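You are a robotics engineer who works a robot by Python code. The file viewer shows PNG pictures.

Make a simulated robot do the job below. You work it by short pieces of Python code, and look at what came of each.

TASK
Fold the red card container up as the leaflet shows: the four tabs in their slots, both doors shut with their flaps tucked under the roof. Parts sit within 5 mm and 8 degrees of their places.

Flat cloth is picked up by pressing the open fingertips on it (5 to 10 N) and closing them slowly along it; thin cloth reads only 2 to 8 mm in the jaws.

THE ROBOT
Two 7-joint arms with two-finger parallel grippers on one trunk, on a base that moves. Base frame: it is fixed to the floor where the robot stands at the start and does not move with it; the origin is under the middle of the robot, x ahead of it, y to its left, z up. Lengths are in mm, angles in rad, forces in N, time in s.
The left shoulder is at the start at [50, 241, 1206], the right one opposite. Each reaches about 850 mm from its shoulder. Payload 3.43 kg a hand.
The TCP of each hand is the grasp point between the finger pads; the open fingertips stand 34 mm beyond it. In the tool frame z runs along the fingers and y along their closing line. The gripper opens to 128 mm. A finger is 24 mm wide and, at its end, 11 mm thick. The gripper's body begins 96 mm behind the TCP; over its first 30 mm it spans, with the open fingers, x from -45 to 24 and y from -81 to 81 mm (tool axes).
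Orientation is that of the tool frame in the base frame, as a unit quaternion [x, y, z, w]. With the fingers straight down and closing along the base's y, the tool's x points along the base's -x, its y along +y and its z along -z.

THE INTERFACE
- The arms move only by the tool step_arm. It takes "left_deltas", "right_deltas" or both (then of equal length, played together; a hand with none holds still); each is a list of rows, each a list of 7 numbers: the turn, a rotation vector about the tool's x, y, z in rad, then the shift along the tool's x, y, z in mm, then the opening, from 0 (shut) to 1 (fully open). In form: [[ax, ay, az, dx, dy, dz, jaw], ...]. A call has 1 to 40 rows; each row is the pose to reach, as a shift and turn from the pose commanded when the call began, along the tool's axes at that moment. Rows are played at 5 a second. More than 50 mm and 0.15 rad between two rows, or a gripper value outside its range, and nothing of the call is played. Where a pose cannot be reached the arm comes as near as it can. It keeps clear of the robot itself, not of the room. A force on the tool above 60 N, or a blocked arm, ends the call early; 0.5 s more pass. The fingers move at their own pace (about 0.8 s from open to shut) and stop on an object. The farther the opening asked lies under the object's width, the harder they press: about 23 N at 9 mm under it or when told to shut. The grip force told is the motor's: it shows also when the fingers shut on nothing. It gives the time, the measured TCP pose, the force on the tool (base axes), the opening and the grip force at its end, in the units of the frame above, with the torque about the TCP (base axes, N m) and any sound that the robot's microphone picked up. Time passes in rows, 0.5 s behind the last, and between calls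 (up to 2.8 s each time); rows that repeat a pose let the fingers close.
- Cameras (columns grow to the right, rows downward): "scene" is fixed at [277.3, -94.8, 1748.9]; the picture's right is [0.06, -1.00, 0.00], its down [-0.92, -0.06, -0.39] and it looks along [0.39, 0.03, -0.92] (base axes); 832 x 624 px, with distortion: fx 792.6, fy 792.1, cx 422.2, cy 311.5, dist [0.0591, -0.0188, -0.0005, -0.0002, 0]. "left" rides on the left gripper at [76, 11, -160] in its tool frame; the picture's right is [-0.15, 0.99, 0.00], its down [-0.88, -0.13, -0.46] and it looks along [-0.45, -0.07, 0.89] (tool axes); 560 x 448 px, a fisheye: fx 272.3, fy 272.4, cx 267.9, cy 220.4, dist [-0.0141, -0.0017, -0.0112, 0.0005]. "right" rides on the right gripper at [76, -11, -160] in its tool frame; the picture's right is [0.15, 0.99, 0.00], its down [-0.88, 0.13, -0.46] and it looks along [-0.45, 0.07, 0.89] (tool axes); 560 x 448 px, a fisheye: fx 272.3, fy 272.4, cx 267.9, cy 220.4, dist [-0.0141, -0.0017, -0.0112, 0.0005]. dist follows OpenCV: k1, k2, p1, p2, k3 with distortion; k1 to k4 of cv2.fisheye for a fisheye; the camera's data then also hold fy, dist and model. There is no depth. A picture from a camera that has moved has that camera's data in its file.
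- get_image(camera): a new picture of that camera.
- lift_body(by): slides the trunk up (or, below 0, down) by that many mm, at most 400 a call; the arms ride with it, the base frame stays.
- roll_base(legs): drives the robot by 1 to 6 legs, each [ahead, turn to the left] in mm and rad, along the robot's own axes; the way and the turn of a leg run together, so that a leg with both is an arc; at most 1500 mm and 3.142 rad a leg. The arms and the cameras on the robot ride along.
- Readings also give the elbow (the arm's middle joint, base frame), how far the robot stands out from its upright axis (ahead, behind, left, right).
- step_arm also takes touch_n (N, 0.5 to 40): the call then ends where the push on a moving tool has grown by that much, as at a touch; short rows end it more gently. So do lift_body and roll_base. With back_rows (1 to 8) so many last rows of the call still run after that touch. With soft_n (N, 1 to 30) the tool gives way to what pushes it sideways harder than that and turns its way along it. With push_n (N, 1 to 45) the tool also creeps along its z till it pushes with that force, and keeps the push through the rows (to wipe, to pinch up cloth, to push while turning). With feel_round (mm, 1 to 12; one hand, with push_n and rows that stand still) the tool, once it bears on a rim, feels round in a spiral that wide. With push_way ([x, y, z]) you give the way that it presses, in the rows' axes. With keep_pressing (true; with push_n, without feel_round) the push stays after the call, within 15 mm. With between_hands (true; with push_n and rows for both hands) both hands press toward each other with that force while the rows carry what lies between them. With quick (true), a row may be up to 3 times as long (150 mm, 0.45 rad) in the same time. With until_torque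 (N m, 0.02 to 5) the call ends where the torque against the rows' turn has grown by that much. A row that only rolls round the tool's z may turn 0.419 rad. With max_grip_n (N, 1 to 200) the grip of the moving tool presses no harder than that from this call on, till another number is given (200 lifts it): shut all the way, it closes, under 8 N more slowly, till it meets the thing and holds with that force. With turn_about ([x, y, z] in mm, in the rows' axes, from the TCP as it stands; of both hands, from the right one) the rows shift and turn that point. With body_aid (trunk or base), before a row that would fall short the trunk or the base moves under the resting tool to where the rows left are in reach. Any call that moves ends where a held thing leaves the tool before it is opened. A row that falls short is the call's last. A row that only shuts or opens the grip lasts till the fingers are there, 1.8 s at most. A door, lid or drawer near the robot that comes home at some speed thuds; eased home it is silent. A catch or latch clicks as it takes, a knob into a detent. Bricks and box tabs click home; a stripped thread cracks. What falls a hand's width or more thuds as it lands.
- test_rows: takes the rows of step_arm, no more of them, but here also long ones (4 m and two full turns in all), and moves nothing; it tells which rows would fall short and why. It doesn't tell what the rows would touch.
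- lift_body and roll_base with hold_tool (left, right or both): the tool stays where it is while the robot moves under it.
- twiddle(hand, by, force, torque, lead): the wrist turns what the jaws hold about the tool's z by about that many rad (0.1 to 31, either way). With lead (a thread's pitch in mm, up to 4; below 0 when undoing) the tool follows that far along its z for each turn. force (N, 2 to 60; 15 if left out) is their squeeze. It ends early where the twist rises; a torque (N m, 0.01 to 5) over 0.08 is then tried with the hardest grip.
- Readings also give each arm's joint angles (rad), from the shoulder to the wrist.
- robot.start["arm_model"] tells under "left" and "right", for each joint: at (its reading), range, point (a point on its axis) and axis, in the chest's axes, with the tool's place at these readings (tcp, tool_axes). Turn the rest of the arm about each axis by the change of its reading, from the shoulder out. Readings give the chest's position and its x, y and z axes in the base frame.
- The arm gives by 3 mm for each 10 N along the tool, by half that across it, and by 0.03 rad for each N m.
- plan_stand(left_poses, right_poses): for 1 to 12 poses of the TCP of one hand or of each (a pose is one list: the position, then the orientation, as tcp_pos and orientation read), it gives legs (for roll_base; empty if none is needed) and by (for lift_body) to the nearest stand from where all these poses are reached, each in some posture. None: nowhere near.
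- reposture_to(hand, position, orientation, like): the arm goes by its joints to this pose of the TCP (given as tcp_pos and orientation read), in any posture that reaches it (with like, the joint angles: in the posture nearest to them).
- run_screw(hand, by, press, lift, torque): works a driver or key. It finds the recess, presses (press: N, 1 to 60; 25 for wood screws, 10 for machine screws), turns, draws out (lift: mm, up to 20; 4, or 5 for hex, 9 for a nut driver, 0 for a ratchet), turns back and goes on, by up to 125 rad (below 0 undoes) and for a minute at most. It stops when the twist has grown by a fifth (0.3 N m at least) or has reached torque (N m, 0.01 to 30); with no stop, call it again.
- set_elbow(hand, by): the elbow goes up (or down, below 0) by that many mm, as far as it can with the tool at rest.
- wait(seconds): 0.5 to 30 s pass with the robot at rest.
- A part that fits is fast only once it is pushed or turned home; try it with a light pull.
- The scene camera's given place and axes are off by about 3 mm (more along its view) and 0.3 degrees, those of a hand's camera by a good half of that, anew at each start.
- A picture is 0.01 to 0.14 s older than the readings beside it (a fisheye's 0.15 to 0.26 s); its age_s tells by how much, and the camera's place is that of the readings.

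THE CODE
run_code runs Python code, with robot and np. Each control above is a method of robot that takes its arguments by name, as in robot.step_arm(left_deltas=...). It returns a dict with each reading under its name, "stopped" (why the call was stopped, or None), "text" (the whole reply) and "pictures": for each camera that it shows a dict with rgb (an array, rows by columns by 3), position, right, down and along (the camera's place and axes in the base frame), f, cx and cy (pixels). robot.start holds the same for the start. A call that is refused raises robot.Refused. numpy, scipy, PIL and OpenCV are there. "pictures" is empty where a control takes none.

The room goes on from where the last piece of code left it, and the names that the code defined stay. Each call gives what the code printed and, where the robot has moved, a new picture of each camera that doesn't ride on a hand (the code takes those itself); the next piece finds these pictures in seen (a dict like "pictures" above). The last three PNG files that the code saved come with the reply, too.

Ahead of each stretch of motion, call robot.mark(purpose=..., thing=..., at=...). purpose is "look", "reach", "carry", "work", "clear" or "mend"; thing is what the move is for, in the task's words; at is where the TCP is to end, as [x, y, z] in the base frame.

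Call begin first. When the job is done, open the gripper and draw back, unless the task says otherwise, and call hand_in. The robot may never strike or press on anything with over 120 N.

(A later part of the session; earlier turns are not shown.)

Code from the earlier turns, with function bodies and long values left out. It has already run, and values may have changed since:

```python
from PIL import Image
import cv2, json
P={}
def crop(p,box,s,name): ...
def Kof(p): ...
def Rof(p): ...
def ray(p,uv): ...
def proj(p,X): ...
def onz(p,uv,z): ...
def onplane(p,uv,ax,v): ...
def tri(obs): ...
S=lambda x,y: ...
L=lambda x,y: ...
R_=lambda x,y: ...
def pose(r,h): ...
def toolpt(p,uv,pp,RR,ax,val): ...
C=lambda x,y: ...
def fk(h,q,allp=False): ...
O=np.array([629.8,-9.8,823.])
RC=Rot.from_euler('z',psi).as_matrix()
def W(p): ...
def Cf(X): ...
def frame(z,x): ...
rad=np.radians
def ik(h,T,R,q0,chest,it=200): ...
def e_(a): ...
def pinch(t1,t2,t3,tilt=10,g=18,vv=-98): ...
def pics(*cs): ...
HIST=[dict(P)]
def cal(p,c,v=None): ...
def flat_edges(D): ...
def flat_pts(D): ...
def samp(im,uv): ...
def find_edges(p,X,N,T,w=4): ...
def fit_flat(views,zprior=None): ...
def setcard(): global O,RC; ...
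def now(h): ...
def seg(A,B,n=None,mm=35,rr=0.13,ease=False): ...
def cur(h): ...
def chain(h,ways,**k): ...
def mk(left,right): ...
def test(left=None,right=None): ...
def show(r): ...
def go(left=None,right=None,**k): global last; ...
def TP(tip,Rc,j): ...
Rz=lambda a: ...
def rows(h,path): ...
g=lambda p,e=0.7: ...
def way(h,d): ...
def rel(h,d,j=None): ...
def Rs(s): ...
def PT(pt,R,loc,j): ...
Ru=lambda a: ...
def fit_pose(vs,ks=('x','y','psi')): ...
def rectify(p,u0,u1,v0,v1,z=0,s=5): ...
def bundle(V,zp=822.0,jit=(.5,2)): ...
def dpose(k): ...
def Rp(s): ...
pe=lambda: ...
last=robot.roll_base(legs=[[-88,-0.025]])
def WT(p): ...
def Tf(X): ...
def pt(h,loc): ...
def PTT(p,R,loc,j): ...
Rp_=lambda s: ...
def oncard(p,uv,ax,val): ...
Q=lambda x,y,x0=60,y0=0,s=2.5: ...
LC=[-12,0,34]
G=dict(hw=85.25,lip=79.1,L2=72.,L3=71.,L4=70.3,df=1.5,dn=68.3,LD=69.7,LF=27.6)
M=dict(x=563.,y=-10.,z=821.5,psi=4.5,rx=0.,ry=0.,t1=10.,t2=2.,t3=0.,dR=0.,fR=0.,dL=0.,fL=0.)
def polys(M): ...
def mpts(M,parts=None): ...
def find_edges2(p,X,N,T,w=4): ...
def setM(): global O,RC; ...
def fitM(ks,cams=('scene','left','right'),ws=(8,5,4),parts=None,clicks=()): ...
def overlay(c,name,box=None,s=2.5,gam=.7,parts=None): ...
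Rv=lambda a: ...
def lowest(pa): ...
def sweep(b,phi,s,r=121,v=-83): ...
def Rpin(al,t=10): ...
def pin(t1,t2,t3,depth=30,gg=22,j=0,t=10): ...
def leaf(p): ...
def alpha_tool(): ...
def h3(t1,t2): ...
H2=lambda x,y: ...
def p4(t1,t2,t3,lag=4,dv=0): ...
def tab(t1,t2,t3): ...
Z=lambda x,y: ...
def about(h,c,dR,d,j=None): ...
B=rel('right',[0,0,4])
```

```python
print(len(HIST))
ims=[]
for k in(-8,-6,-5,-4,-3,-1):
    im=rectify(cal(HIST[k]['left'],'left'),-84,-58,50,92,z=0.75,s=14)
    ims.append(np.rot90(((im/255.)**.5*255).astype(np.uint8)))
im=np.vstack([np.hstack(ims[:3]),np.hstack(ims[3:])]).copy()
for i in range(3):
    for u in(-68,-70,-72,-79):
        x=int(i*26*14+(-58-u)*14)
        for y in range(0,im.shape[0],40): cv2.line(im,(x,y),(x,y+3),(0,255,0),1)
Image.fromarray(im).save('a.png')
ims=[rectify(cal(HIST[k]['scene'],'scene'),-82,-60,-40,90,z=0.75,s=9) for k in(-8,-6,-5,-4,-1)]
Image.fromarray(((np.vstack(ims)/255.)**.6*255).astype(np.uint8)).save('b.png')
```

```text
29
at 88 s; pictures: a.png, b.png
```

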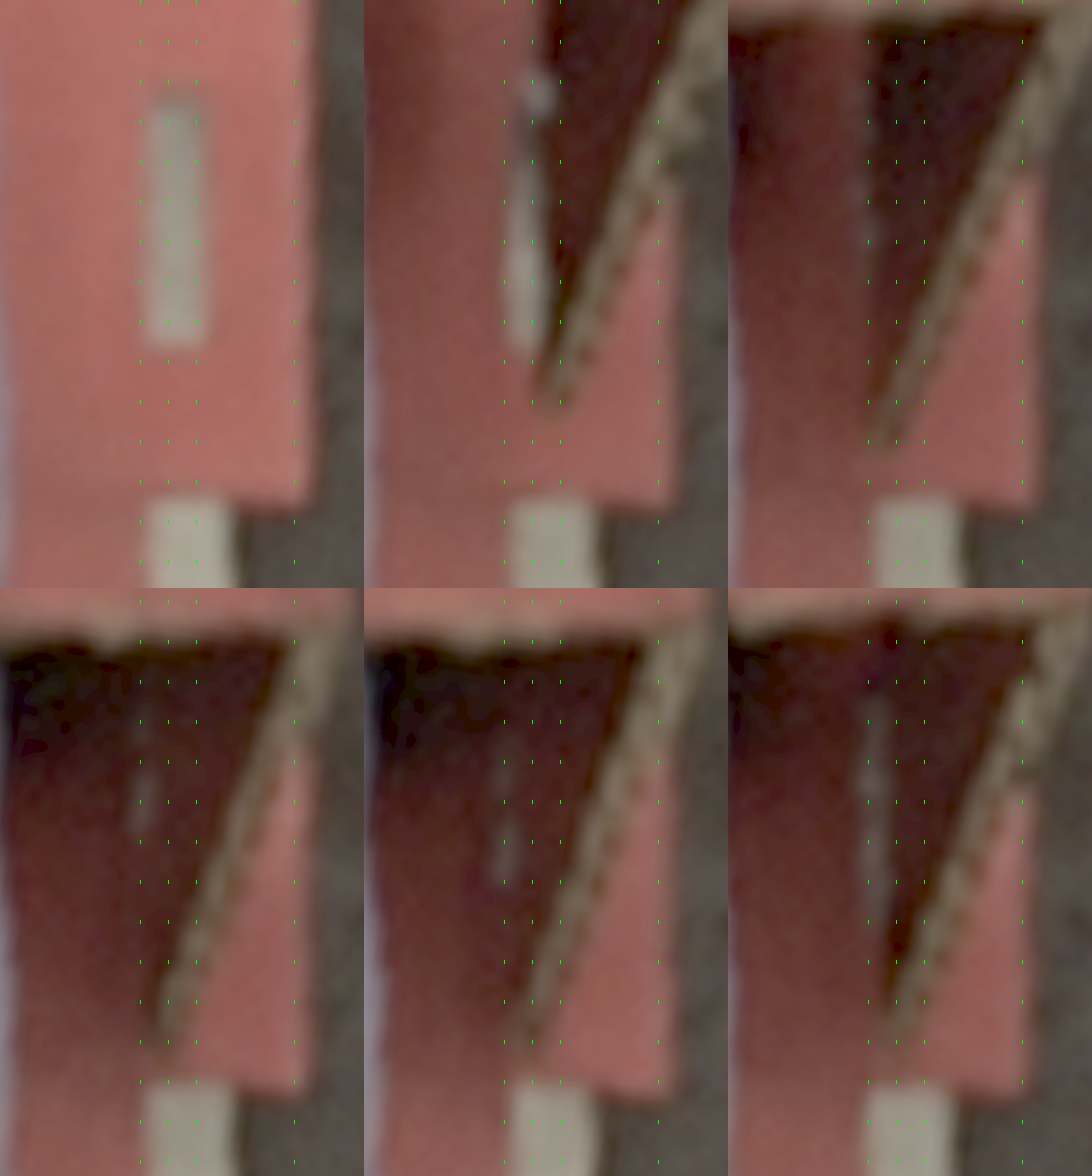

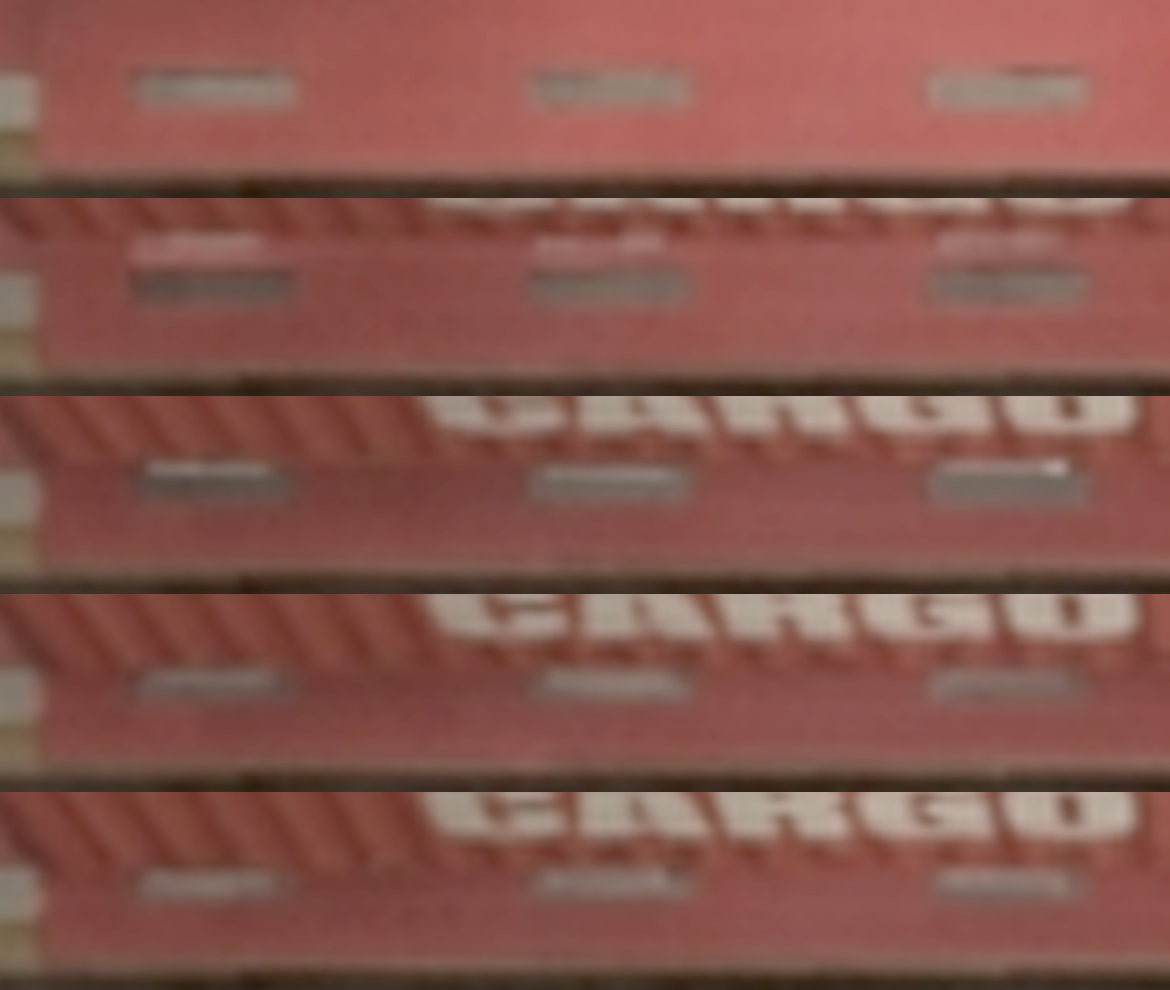

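```python
def rectv(p,v,u0=-85,u1=10,z0=-8,z1=82,s=8,gam=.55):
    zz,uu=np.meshgrid(np.arange(z1,z0,-1/s),np.arange(u0,u1,1/s),indexing='ij')
    X=O+np.stack([uu,0*uu+v,zz],-1).reshape(-1,3)@RC.T
    uv=proj(p,X).reshape(*uu.shape,2).astype(np.float32)
    im=cv2.remap(g(p,gam),uv[...,0],uv[...,1],cv2.INTER_CUBIC)
    for z in(0,70,72,74):
        for x in range(0,im.shape[1],24): cv2.circle(im,(x,int((z1-z)*s)),1,(0,255,0),-1)
    for u in(0,-70.4):
        for y in range(0,im.shape[0],24): cv2.circle(im,(int((u-u0)*s),y),1,(0,255,0),-1)
    return im
Image.fromarray(np.hstack([rectv(cal(HIST[-2]['left'],'left'),85.25),rectv(cal(HIST[-2]['right'],'right'),-85.25)])).save('a.png')
Image.fromarray(np.hstack([rectv(cal(HIST[-1]['left'],'left'),85.25),rectv(cal(HIST[-1]['right'],'right'),-85.25)])).save('b.png')
crop(g(HIST[-7]['left']),(380,20,470,150),8,'c.png')
```

```text
at 88 s; pictures: a.png, b.png, c.png
```

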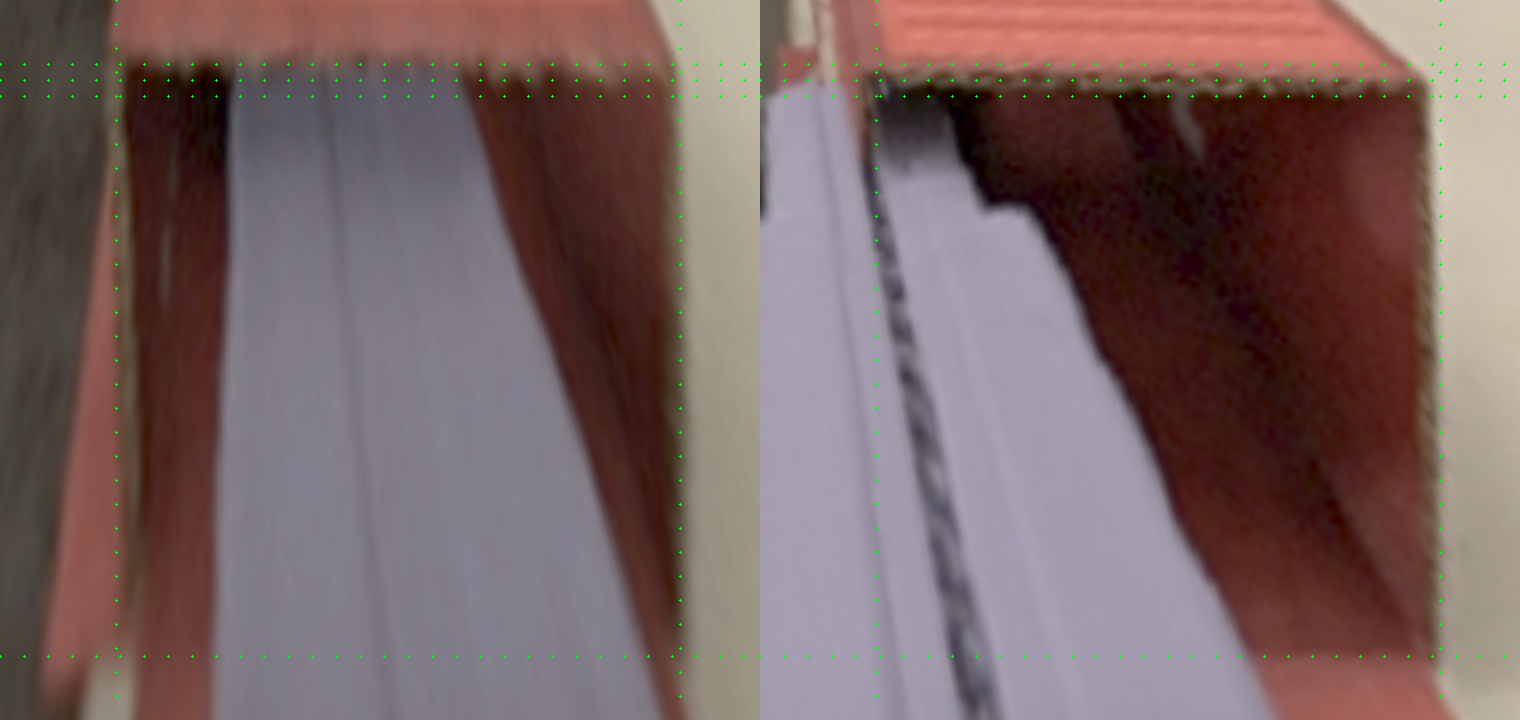

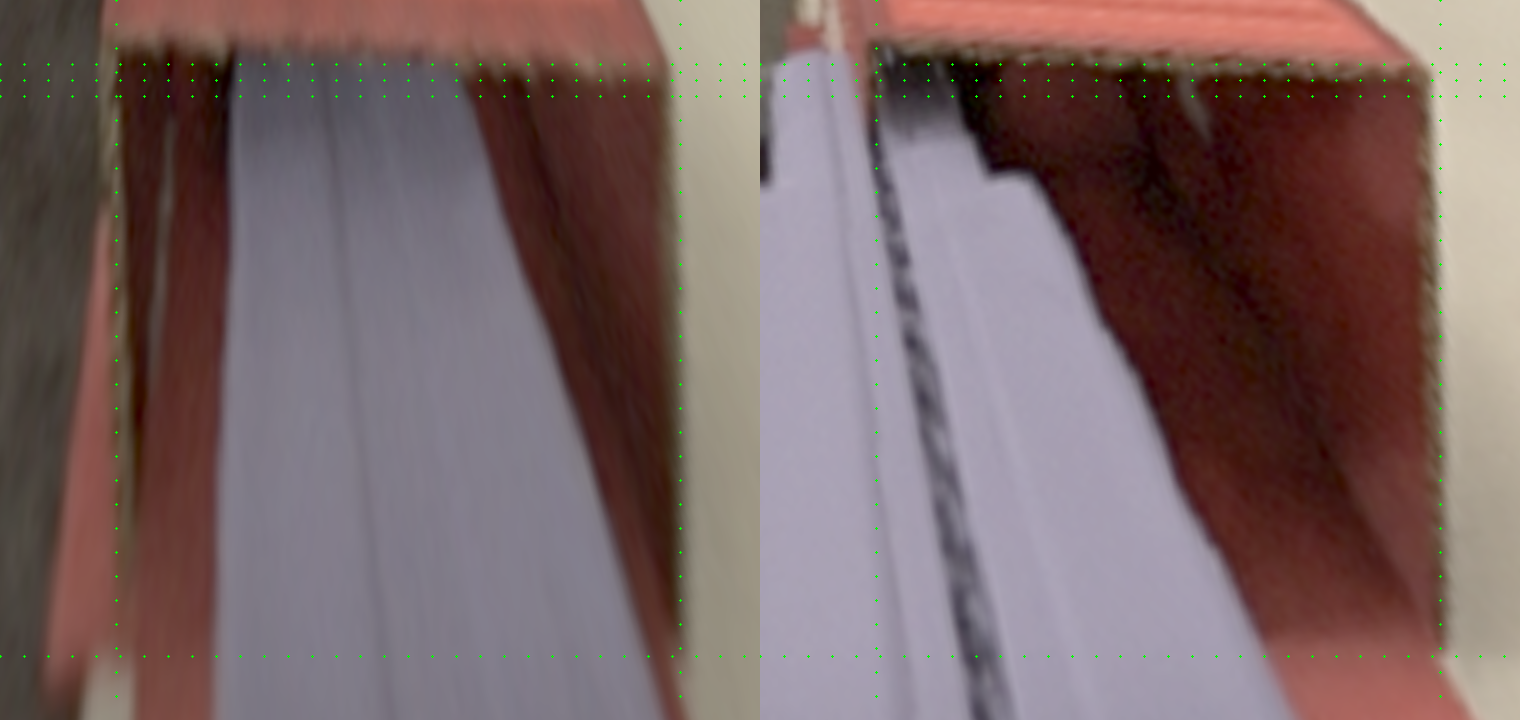

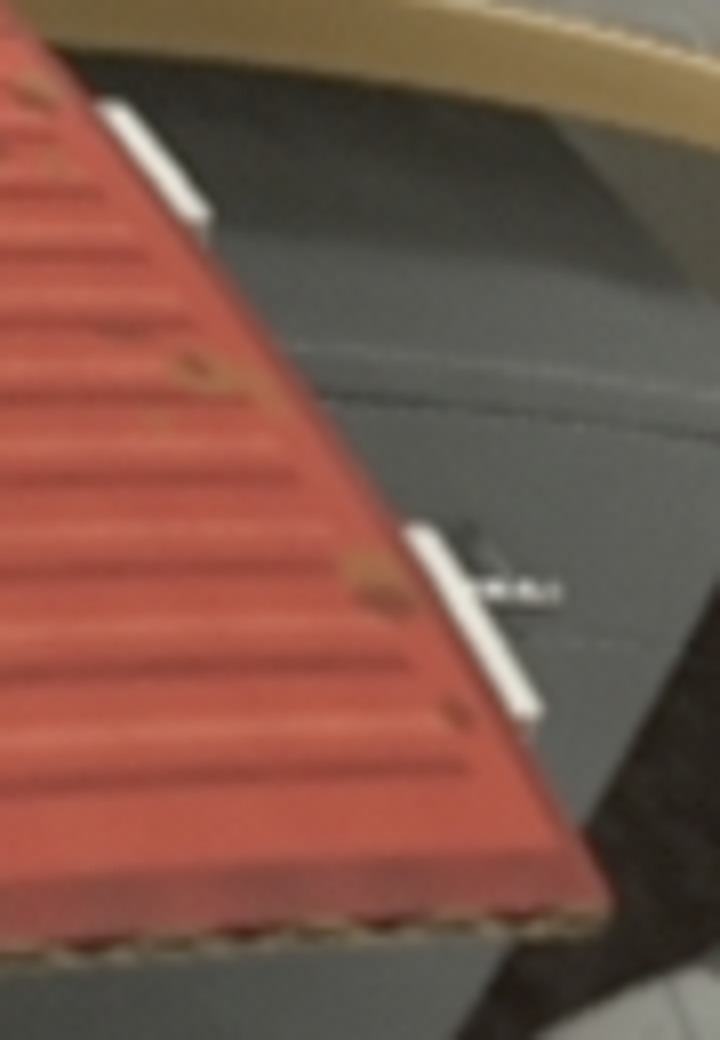

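```python
B=about('right',[-70,-70,52],Rv(-0.6),[0.2,0,-4.5])
robot.mark(purpose='work',thing='put the four tabs in their slots',at=B[0].tolist())
go(right=chain('right',[B],n=4)+[B,B]);pics();print(last['right_mean force'],alpha_tool())
def tabviews():
    Image.fromarray(np.hstack([rectv(cal(P['left'],'left'),85.25),rectv(cal(P['right'],'right'),-85.25)])).save('a.png')
    ims=[np.rot90(((rectify(cal(HIST[k]['left'],'left'),-84,-58,50,92,z=0.75,s=14)/255.)**.5*255).astype(np.uint8)) for k in(21,-2,-1)]
    Image.fromarray(np.hstack(ims)).save('b.png');crop(g(P['scene']),(280,425,450,465),8,'c.png')
tabviews()
```

```text
t 88.8 stopped None chest [91.1, 0.4, 1106.2] ['heard: click, click, click, click']
  left tcp [-40.81  69.58  31.7 ] tip [-40.17  44.12   9.17] F [ 0.05 -0.71 21.4 ] M [-0.36  0.02  0.  ] w 0.0 17.8 q [ 1.11  0.96 -1.33  1.98 -1.38  0.81 -0.69]
  right tcp [-70.4  -90.29  50.7 ] tip [-70.2  -56.57  46.29] F [-0.46 -0.77  2.4 ] M [0.25 0.03 0.  ] w 1.1 23.1 q [ 0.41  0.76 -0.56  1.65 -0.89  1.22 -1.49]
[0.03, 0.05, 2.12] 271.4977561932735
at 89 s; pictures: scene, a.png, b.png, c.png
```

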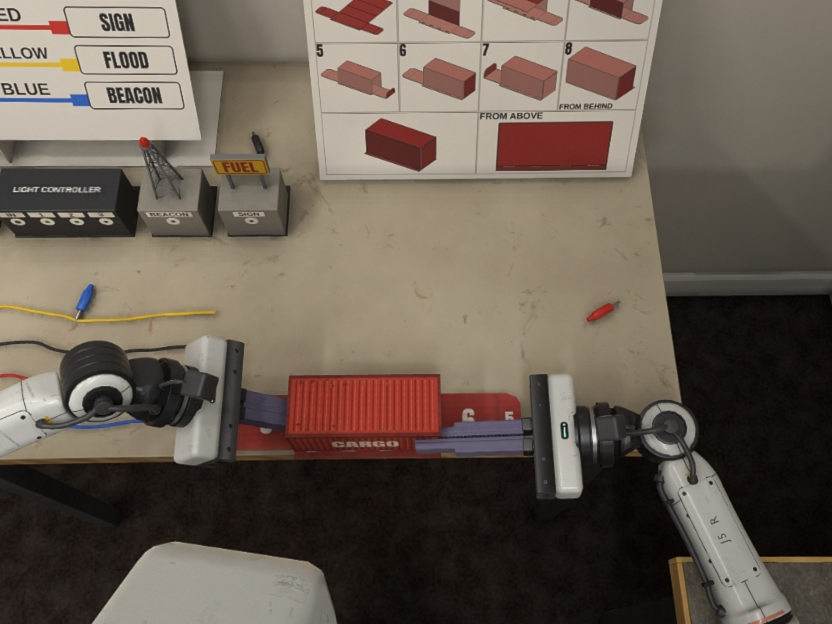

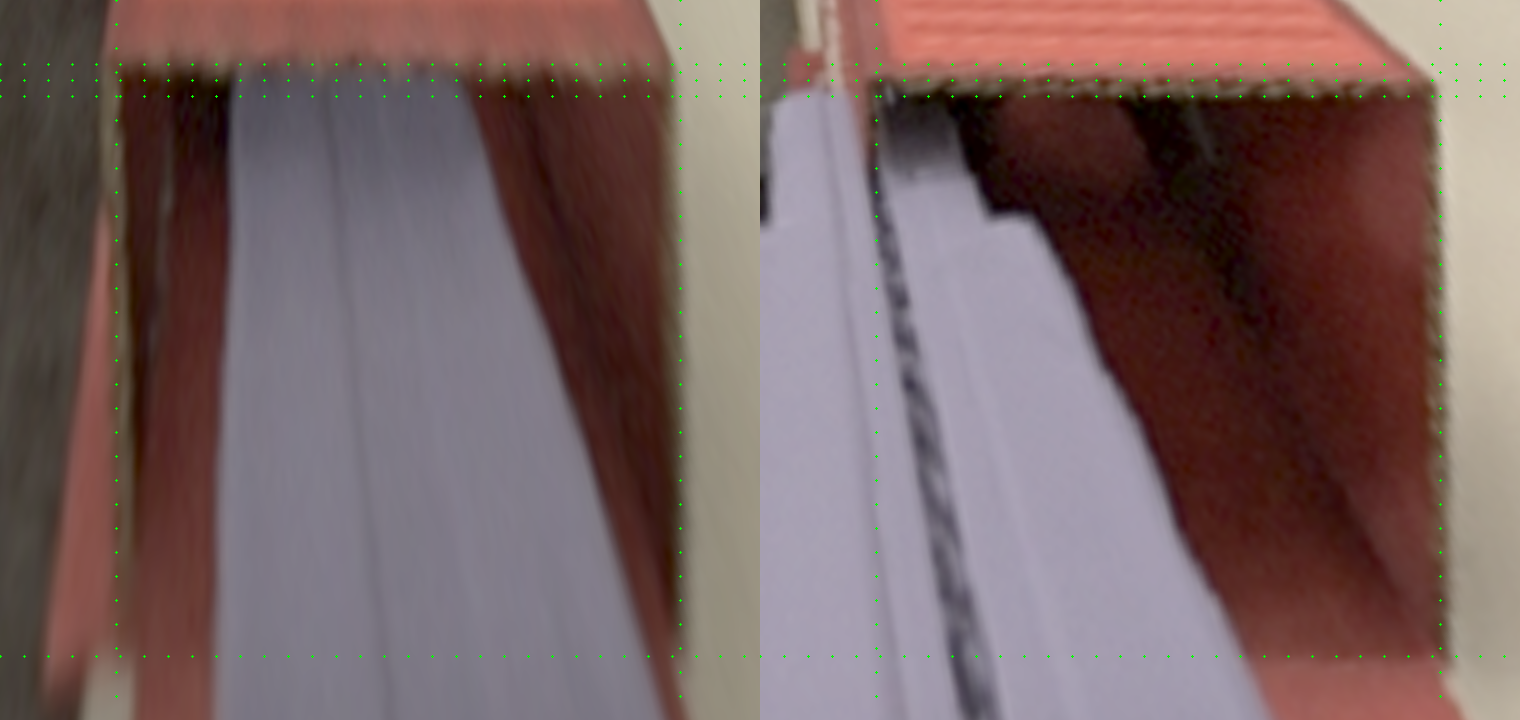

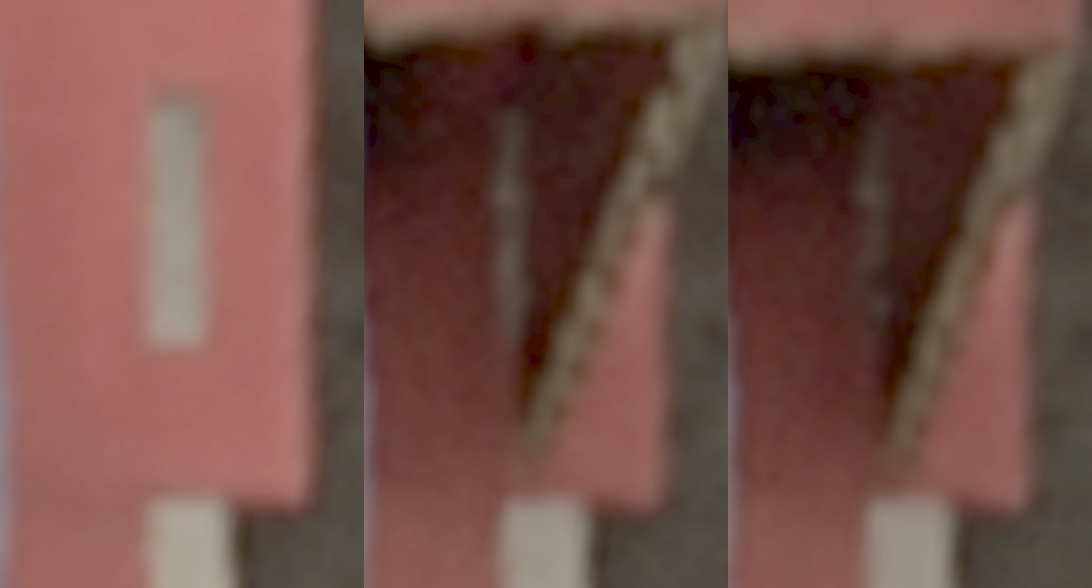

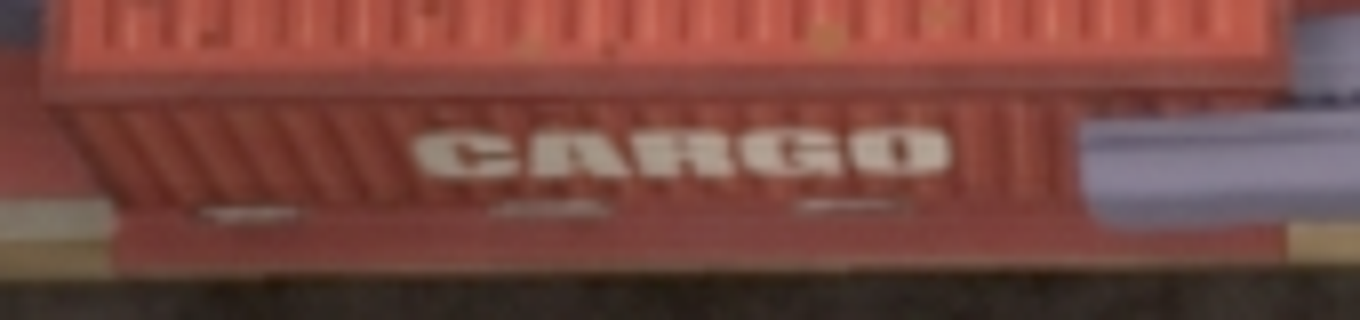

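```python
B=rel('right',[0,0,3.0])
go(right=chain('right',[B],n=3)+[B,B]);pics();print(last['right_mean force'],last['left_mean force'])
tabviews()
```

```text
t 90.0 stopped None chest [90.1, 0.1, 1106.3] []
  left tcp [-40.71  69.57  31.7 ] tip [-40.23  44.07   9.22] F [-0.3   0.02 22.1 ] M [-0.38  0.01 -0.03] w 0.0 18.0 q [ 1.11  0.96 -1.33  1.98 -1.38  0.81 -0.69]
  right tcp [-70.12 -90.51  51.1 ] tip [-70.1  -56.82  46.53] F [ 0.39  2.58 -0.2 ] M [ 0.37  0.06 -0.01] w 1.1 22.9 q [ 0.41  0.76 -0.56  1.65 -0.89  1.22 -1.48]
[-0.05, 2.15, 0.25] [0.06, -0.39, 21.96]
at 90 s; pictures: scene, a.png, b.png, c.png
```

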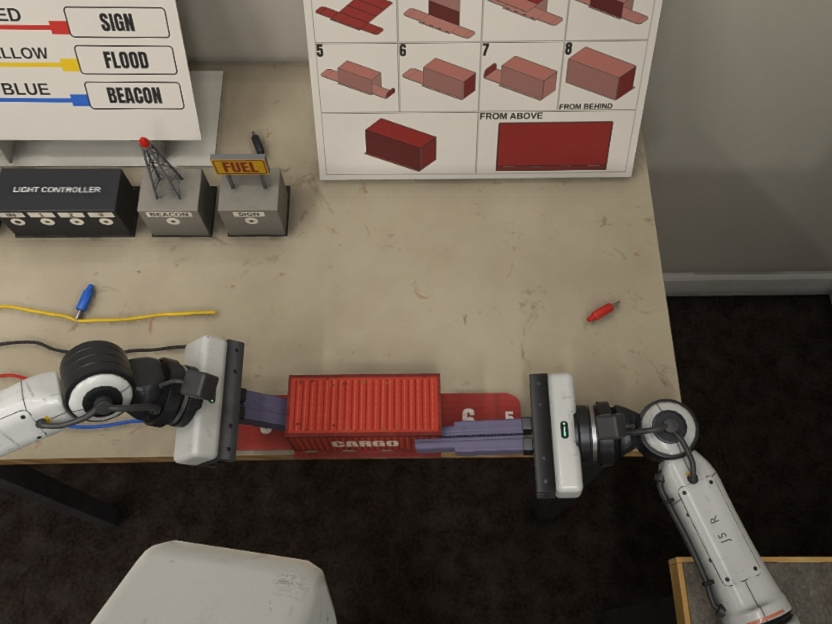

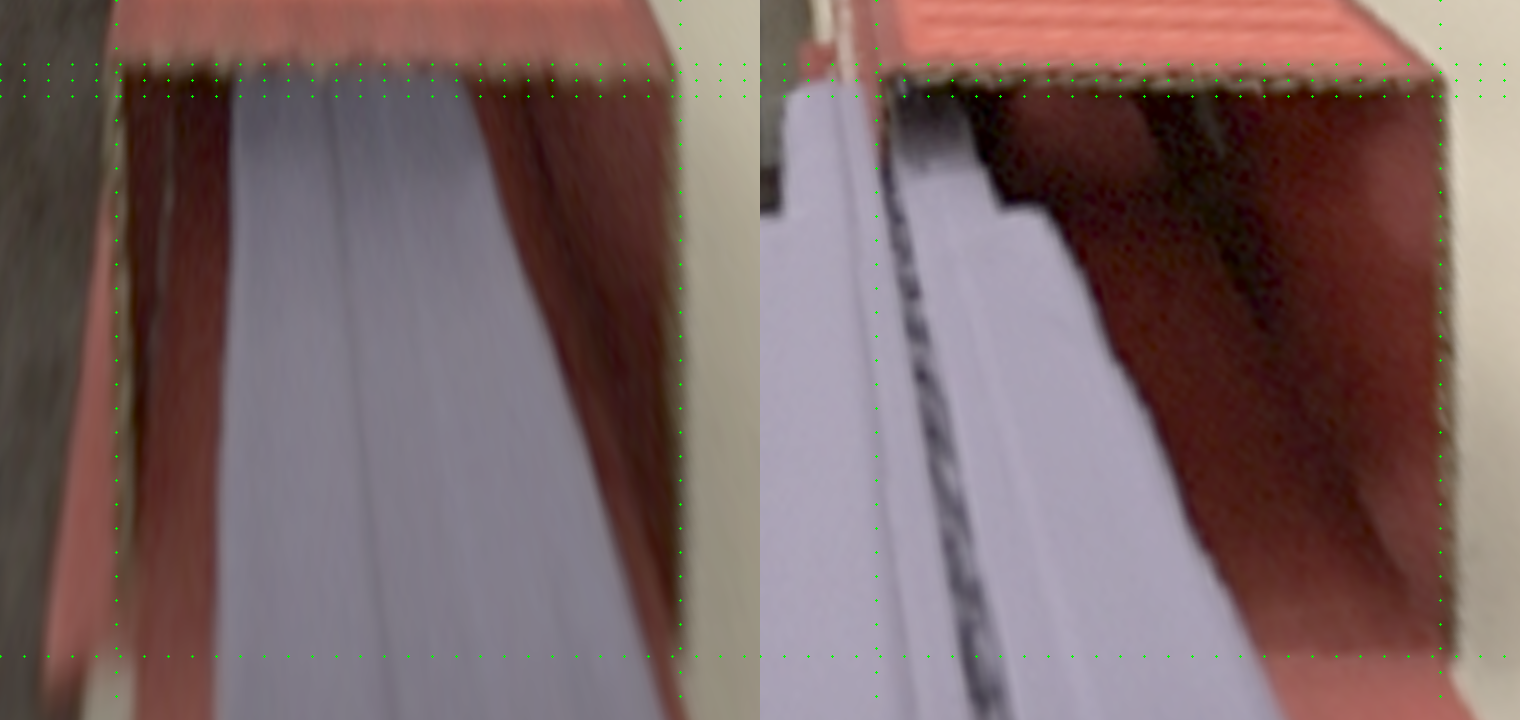

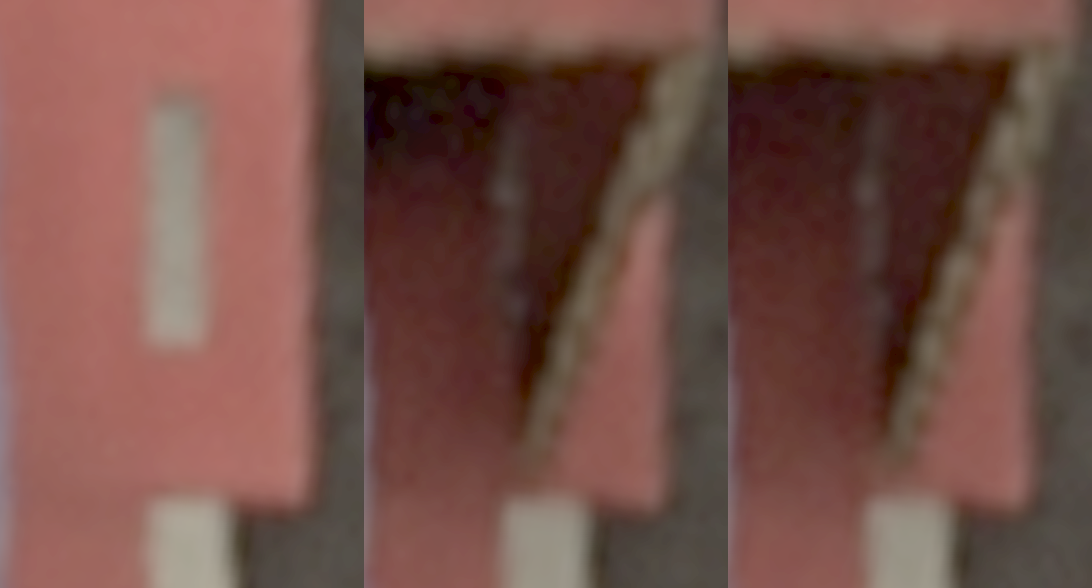

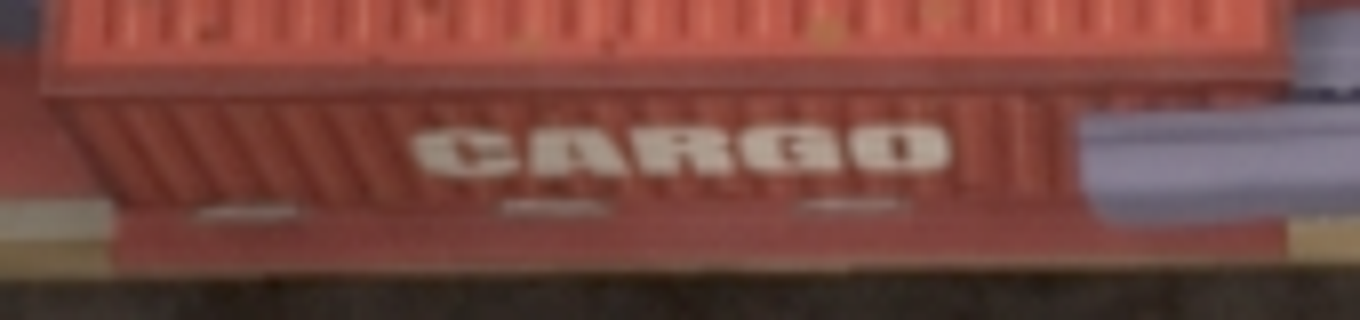

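```python
piv=Cf(pt('left',LC));print(piv)
robot.mark(purpose='carry',thing='red card container',at=about('right',piv,Rz(rad(-9)),[0,0,-1.5])[0].tolist())
go(left=[cur('left')]*3,push_n=13,push_way=way('left',[0,0,-1]),keep_pressing=True)
n=8;pr_=[about('right',piv,Rz(rad(-9.3*t)),[0,0.5*min(1,3*t),-1.5*min(1,4*t)]) for t in (1-np.cos(np.pi*np.arange(1,n+1)/n))/2];pr_.append(pr_[-1])
r=robot.test_rows(**mk(None,pr_));print(r['text'])
if 'every row' in r['text']:
    go(right=pr_);pics()
    o=W(piv)+Rz(rad(-9))@(O-W(piv));M.update(x=o[0],y=o[1],psi=M['psi']-9,t1=90.5,t2=89.5,t3=90.5)
    G.update(L2=71.6,L3=70.4,L4=70.8)
    fitM(['x','y','psi'],ws=(8,6,4))
    overlay('left','a.png',(150,0,450,300),3.3);overlay('right','b.png',(0,0,560,340),2);overlay('scene','c.png',(200,360,560,520),3.5)
```

```text
[-40.13  52.01   0.22]
t 90.9 stopped None chest [90.5, 0.2, 1106.3] []
  left tcp [-40.06  71.63  31.5 ] tip [-39.59  46.35   8.77] F [ 0.71  0.05 13.6 ] M [-0.22  0.01 -0.04] w 0.0 17.8 q [ 1.12  0.96 -1.33  1.98 -1.39  0.82 -0.68]
  right tcp [-69.92 -90.52  51.4 ] tip [-69.9  -56.83  46.83] F [-0.42  2.44  0.  ] M [0.22 0.08 0.  ] w 1.1 23.1 q [ 0.41  0.76 -0.56  1.65 -0.89  1.22 -1.48]
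every row is in reach
t 93.0 stopped None chest [90.2, -0.2, 1106.3] []
  left tcp [-40.17  70.13  31.7 ] tip [-39.79  44.88   8.94] F [-0.39  0.13 13.7 ] M [-0.28 -0.02  0.01] w 0.0 18.4 q [ 1.12  0.96 -1.34  1.98 -1.39  0.82 -0.67]
  right tcp [-93.32 -84.29  49.7 ] tip [-88.06 -51.    45.25] F [-2.28 -1.04  1.3 ] M [0.31 0.03 0.45] w 1.2 22.9 q [ 0.21  0.86 -0.49  1.88 -0.91  0.97 -1.45]
{'x': (554.4, 0.1), 'y': (-13.4, 0.2), 'psi': (-3.8, 0.1)} [166, 130, 128] med 0.27
at 93 s; pictures: scene, a.png, b.png, c.png
```

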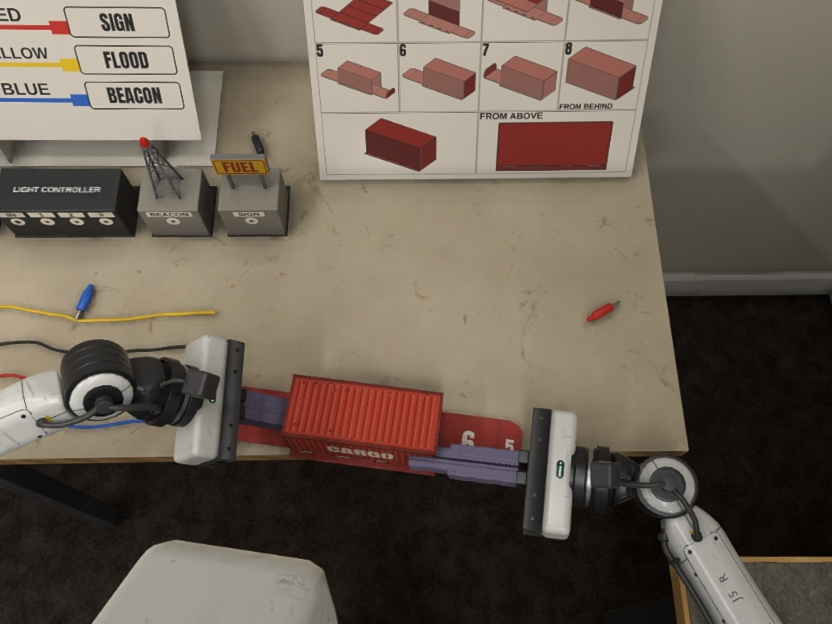

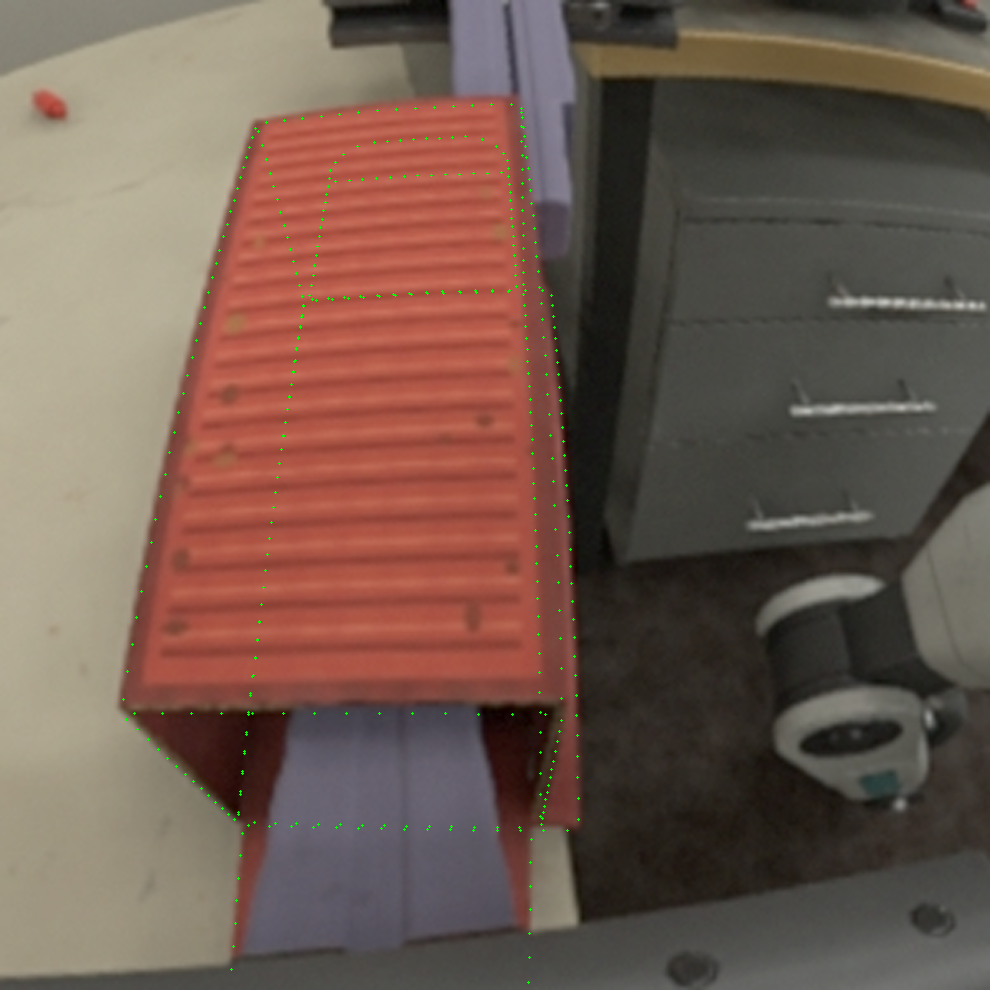

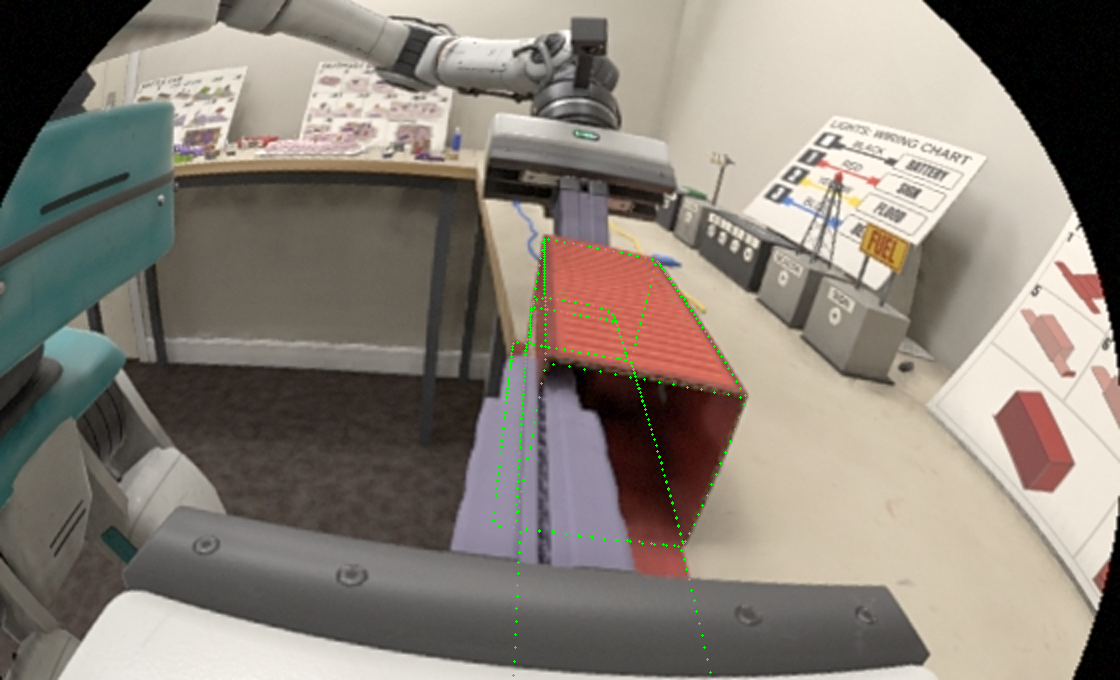

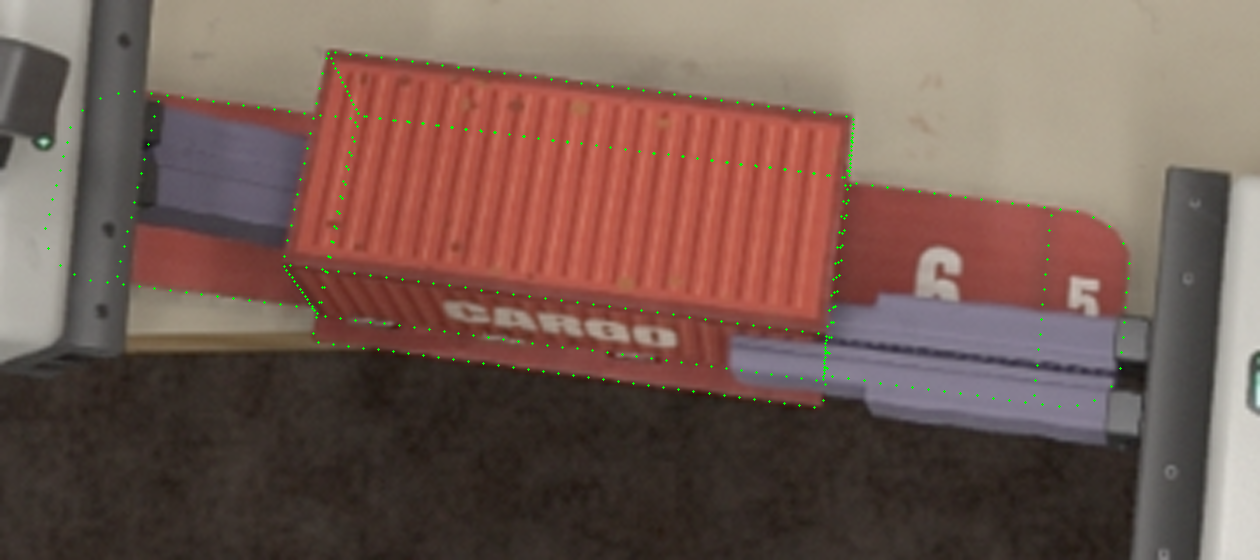

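```python
p,R=now('right');B=(p-48*R[:,2]+[0,0,4],R,0.25)
pr_=[(p,R,0.12),(p,R,0.2),(p-4*R[:,2],R,0.25)];pr_+=seg(pr_[-1],B,n=4)+[B]
robot.mark(purpose='clear',thing='wall 4',at=B[0].tolist())
go(right=pr_);pics()
fitM(['x','y','psi','t1','t2','t3'],ws=(8,6,4))
overlay('left','a.png',(150,0,450,300),3.3);overlay('right','b.png',(0,0,560,340),2);overlay('scene','c.png',(200,360,560,520),3.5)
print(Tf(W([-44,-165,0])),Tf(W([-68,-165,0])))
```

```text
t 95.7 stopped None chest [90.4, 0.0, 1106.4] []
  left tcp [-39.47  69.66  31.7 ] tip [-35.56  44.7    8.94] F [ 0.19  0.21 13.8 ] M [-0.22 -0.06  0.01] w 0.0 18.2 q [ 1.12  0.96 -1.34  1.98 -1.39  0.82 -0.67]
  right tcp [ -71.33 -137.13   59.7 ] tip [ -70.51 -103.46   55.09] F [ 0.13 -0.39 -0.2 ] M [0.03 0.01 0.02] w 32.1 0.1 q [ 0.14  0.95 -0.38  1.87 -0.81  1.05 -1.51]
{'x': (554.6, 0.1), 'y': (-13.8, 0.2), 'psi': (-3.9, 0.1), 't1': (91.1, 0.1), 't2': (90.9, 0.6), 't3': (82.0, 0.6)} [203, 195, 198] med 0.33
[  -4.25 -161.53    1.  ] [ -28.   -158.08    1.  ]
at 96 s; pictures: scene, a.png, b.png, c.png
```

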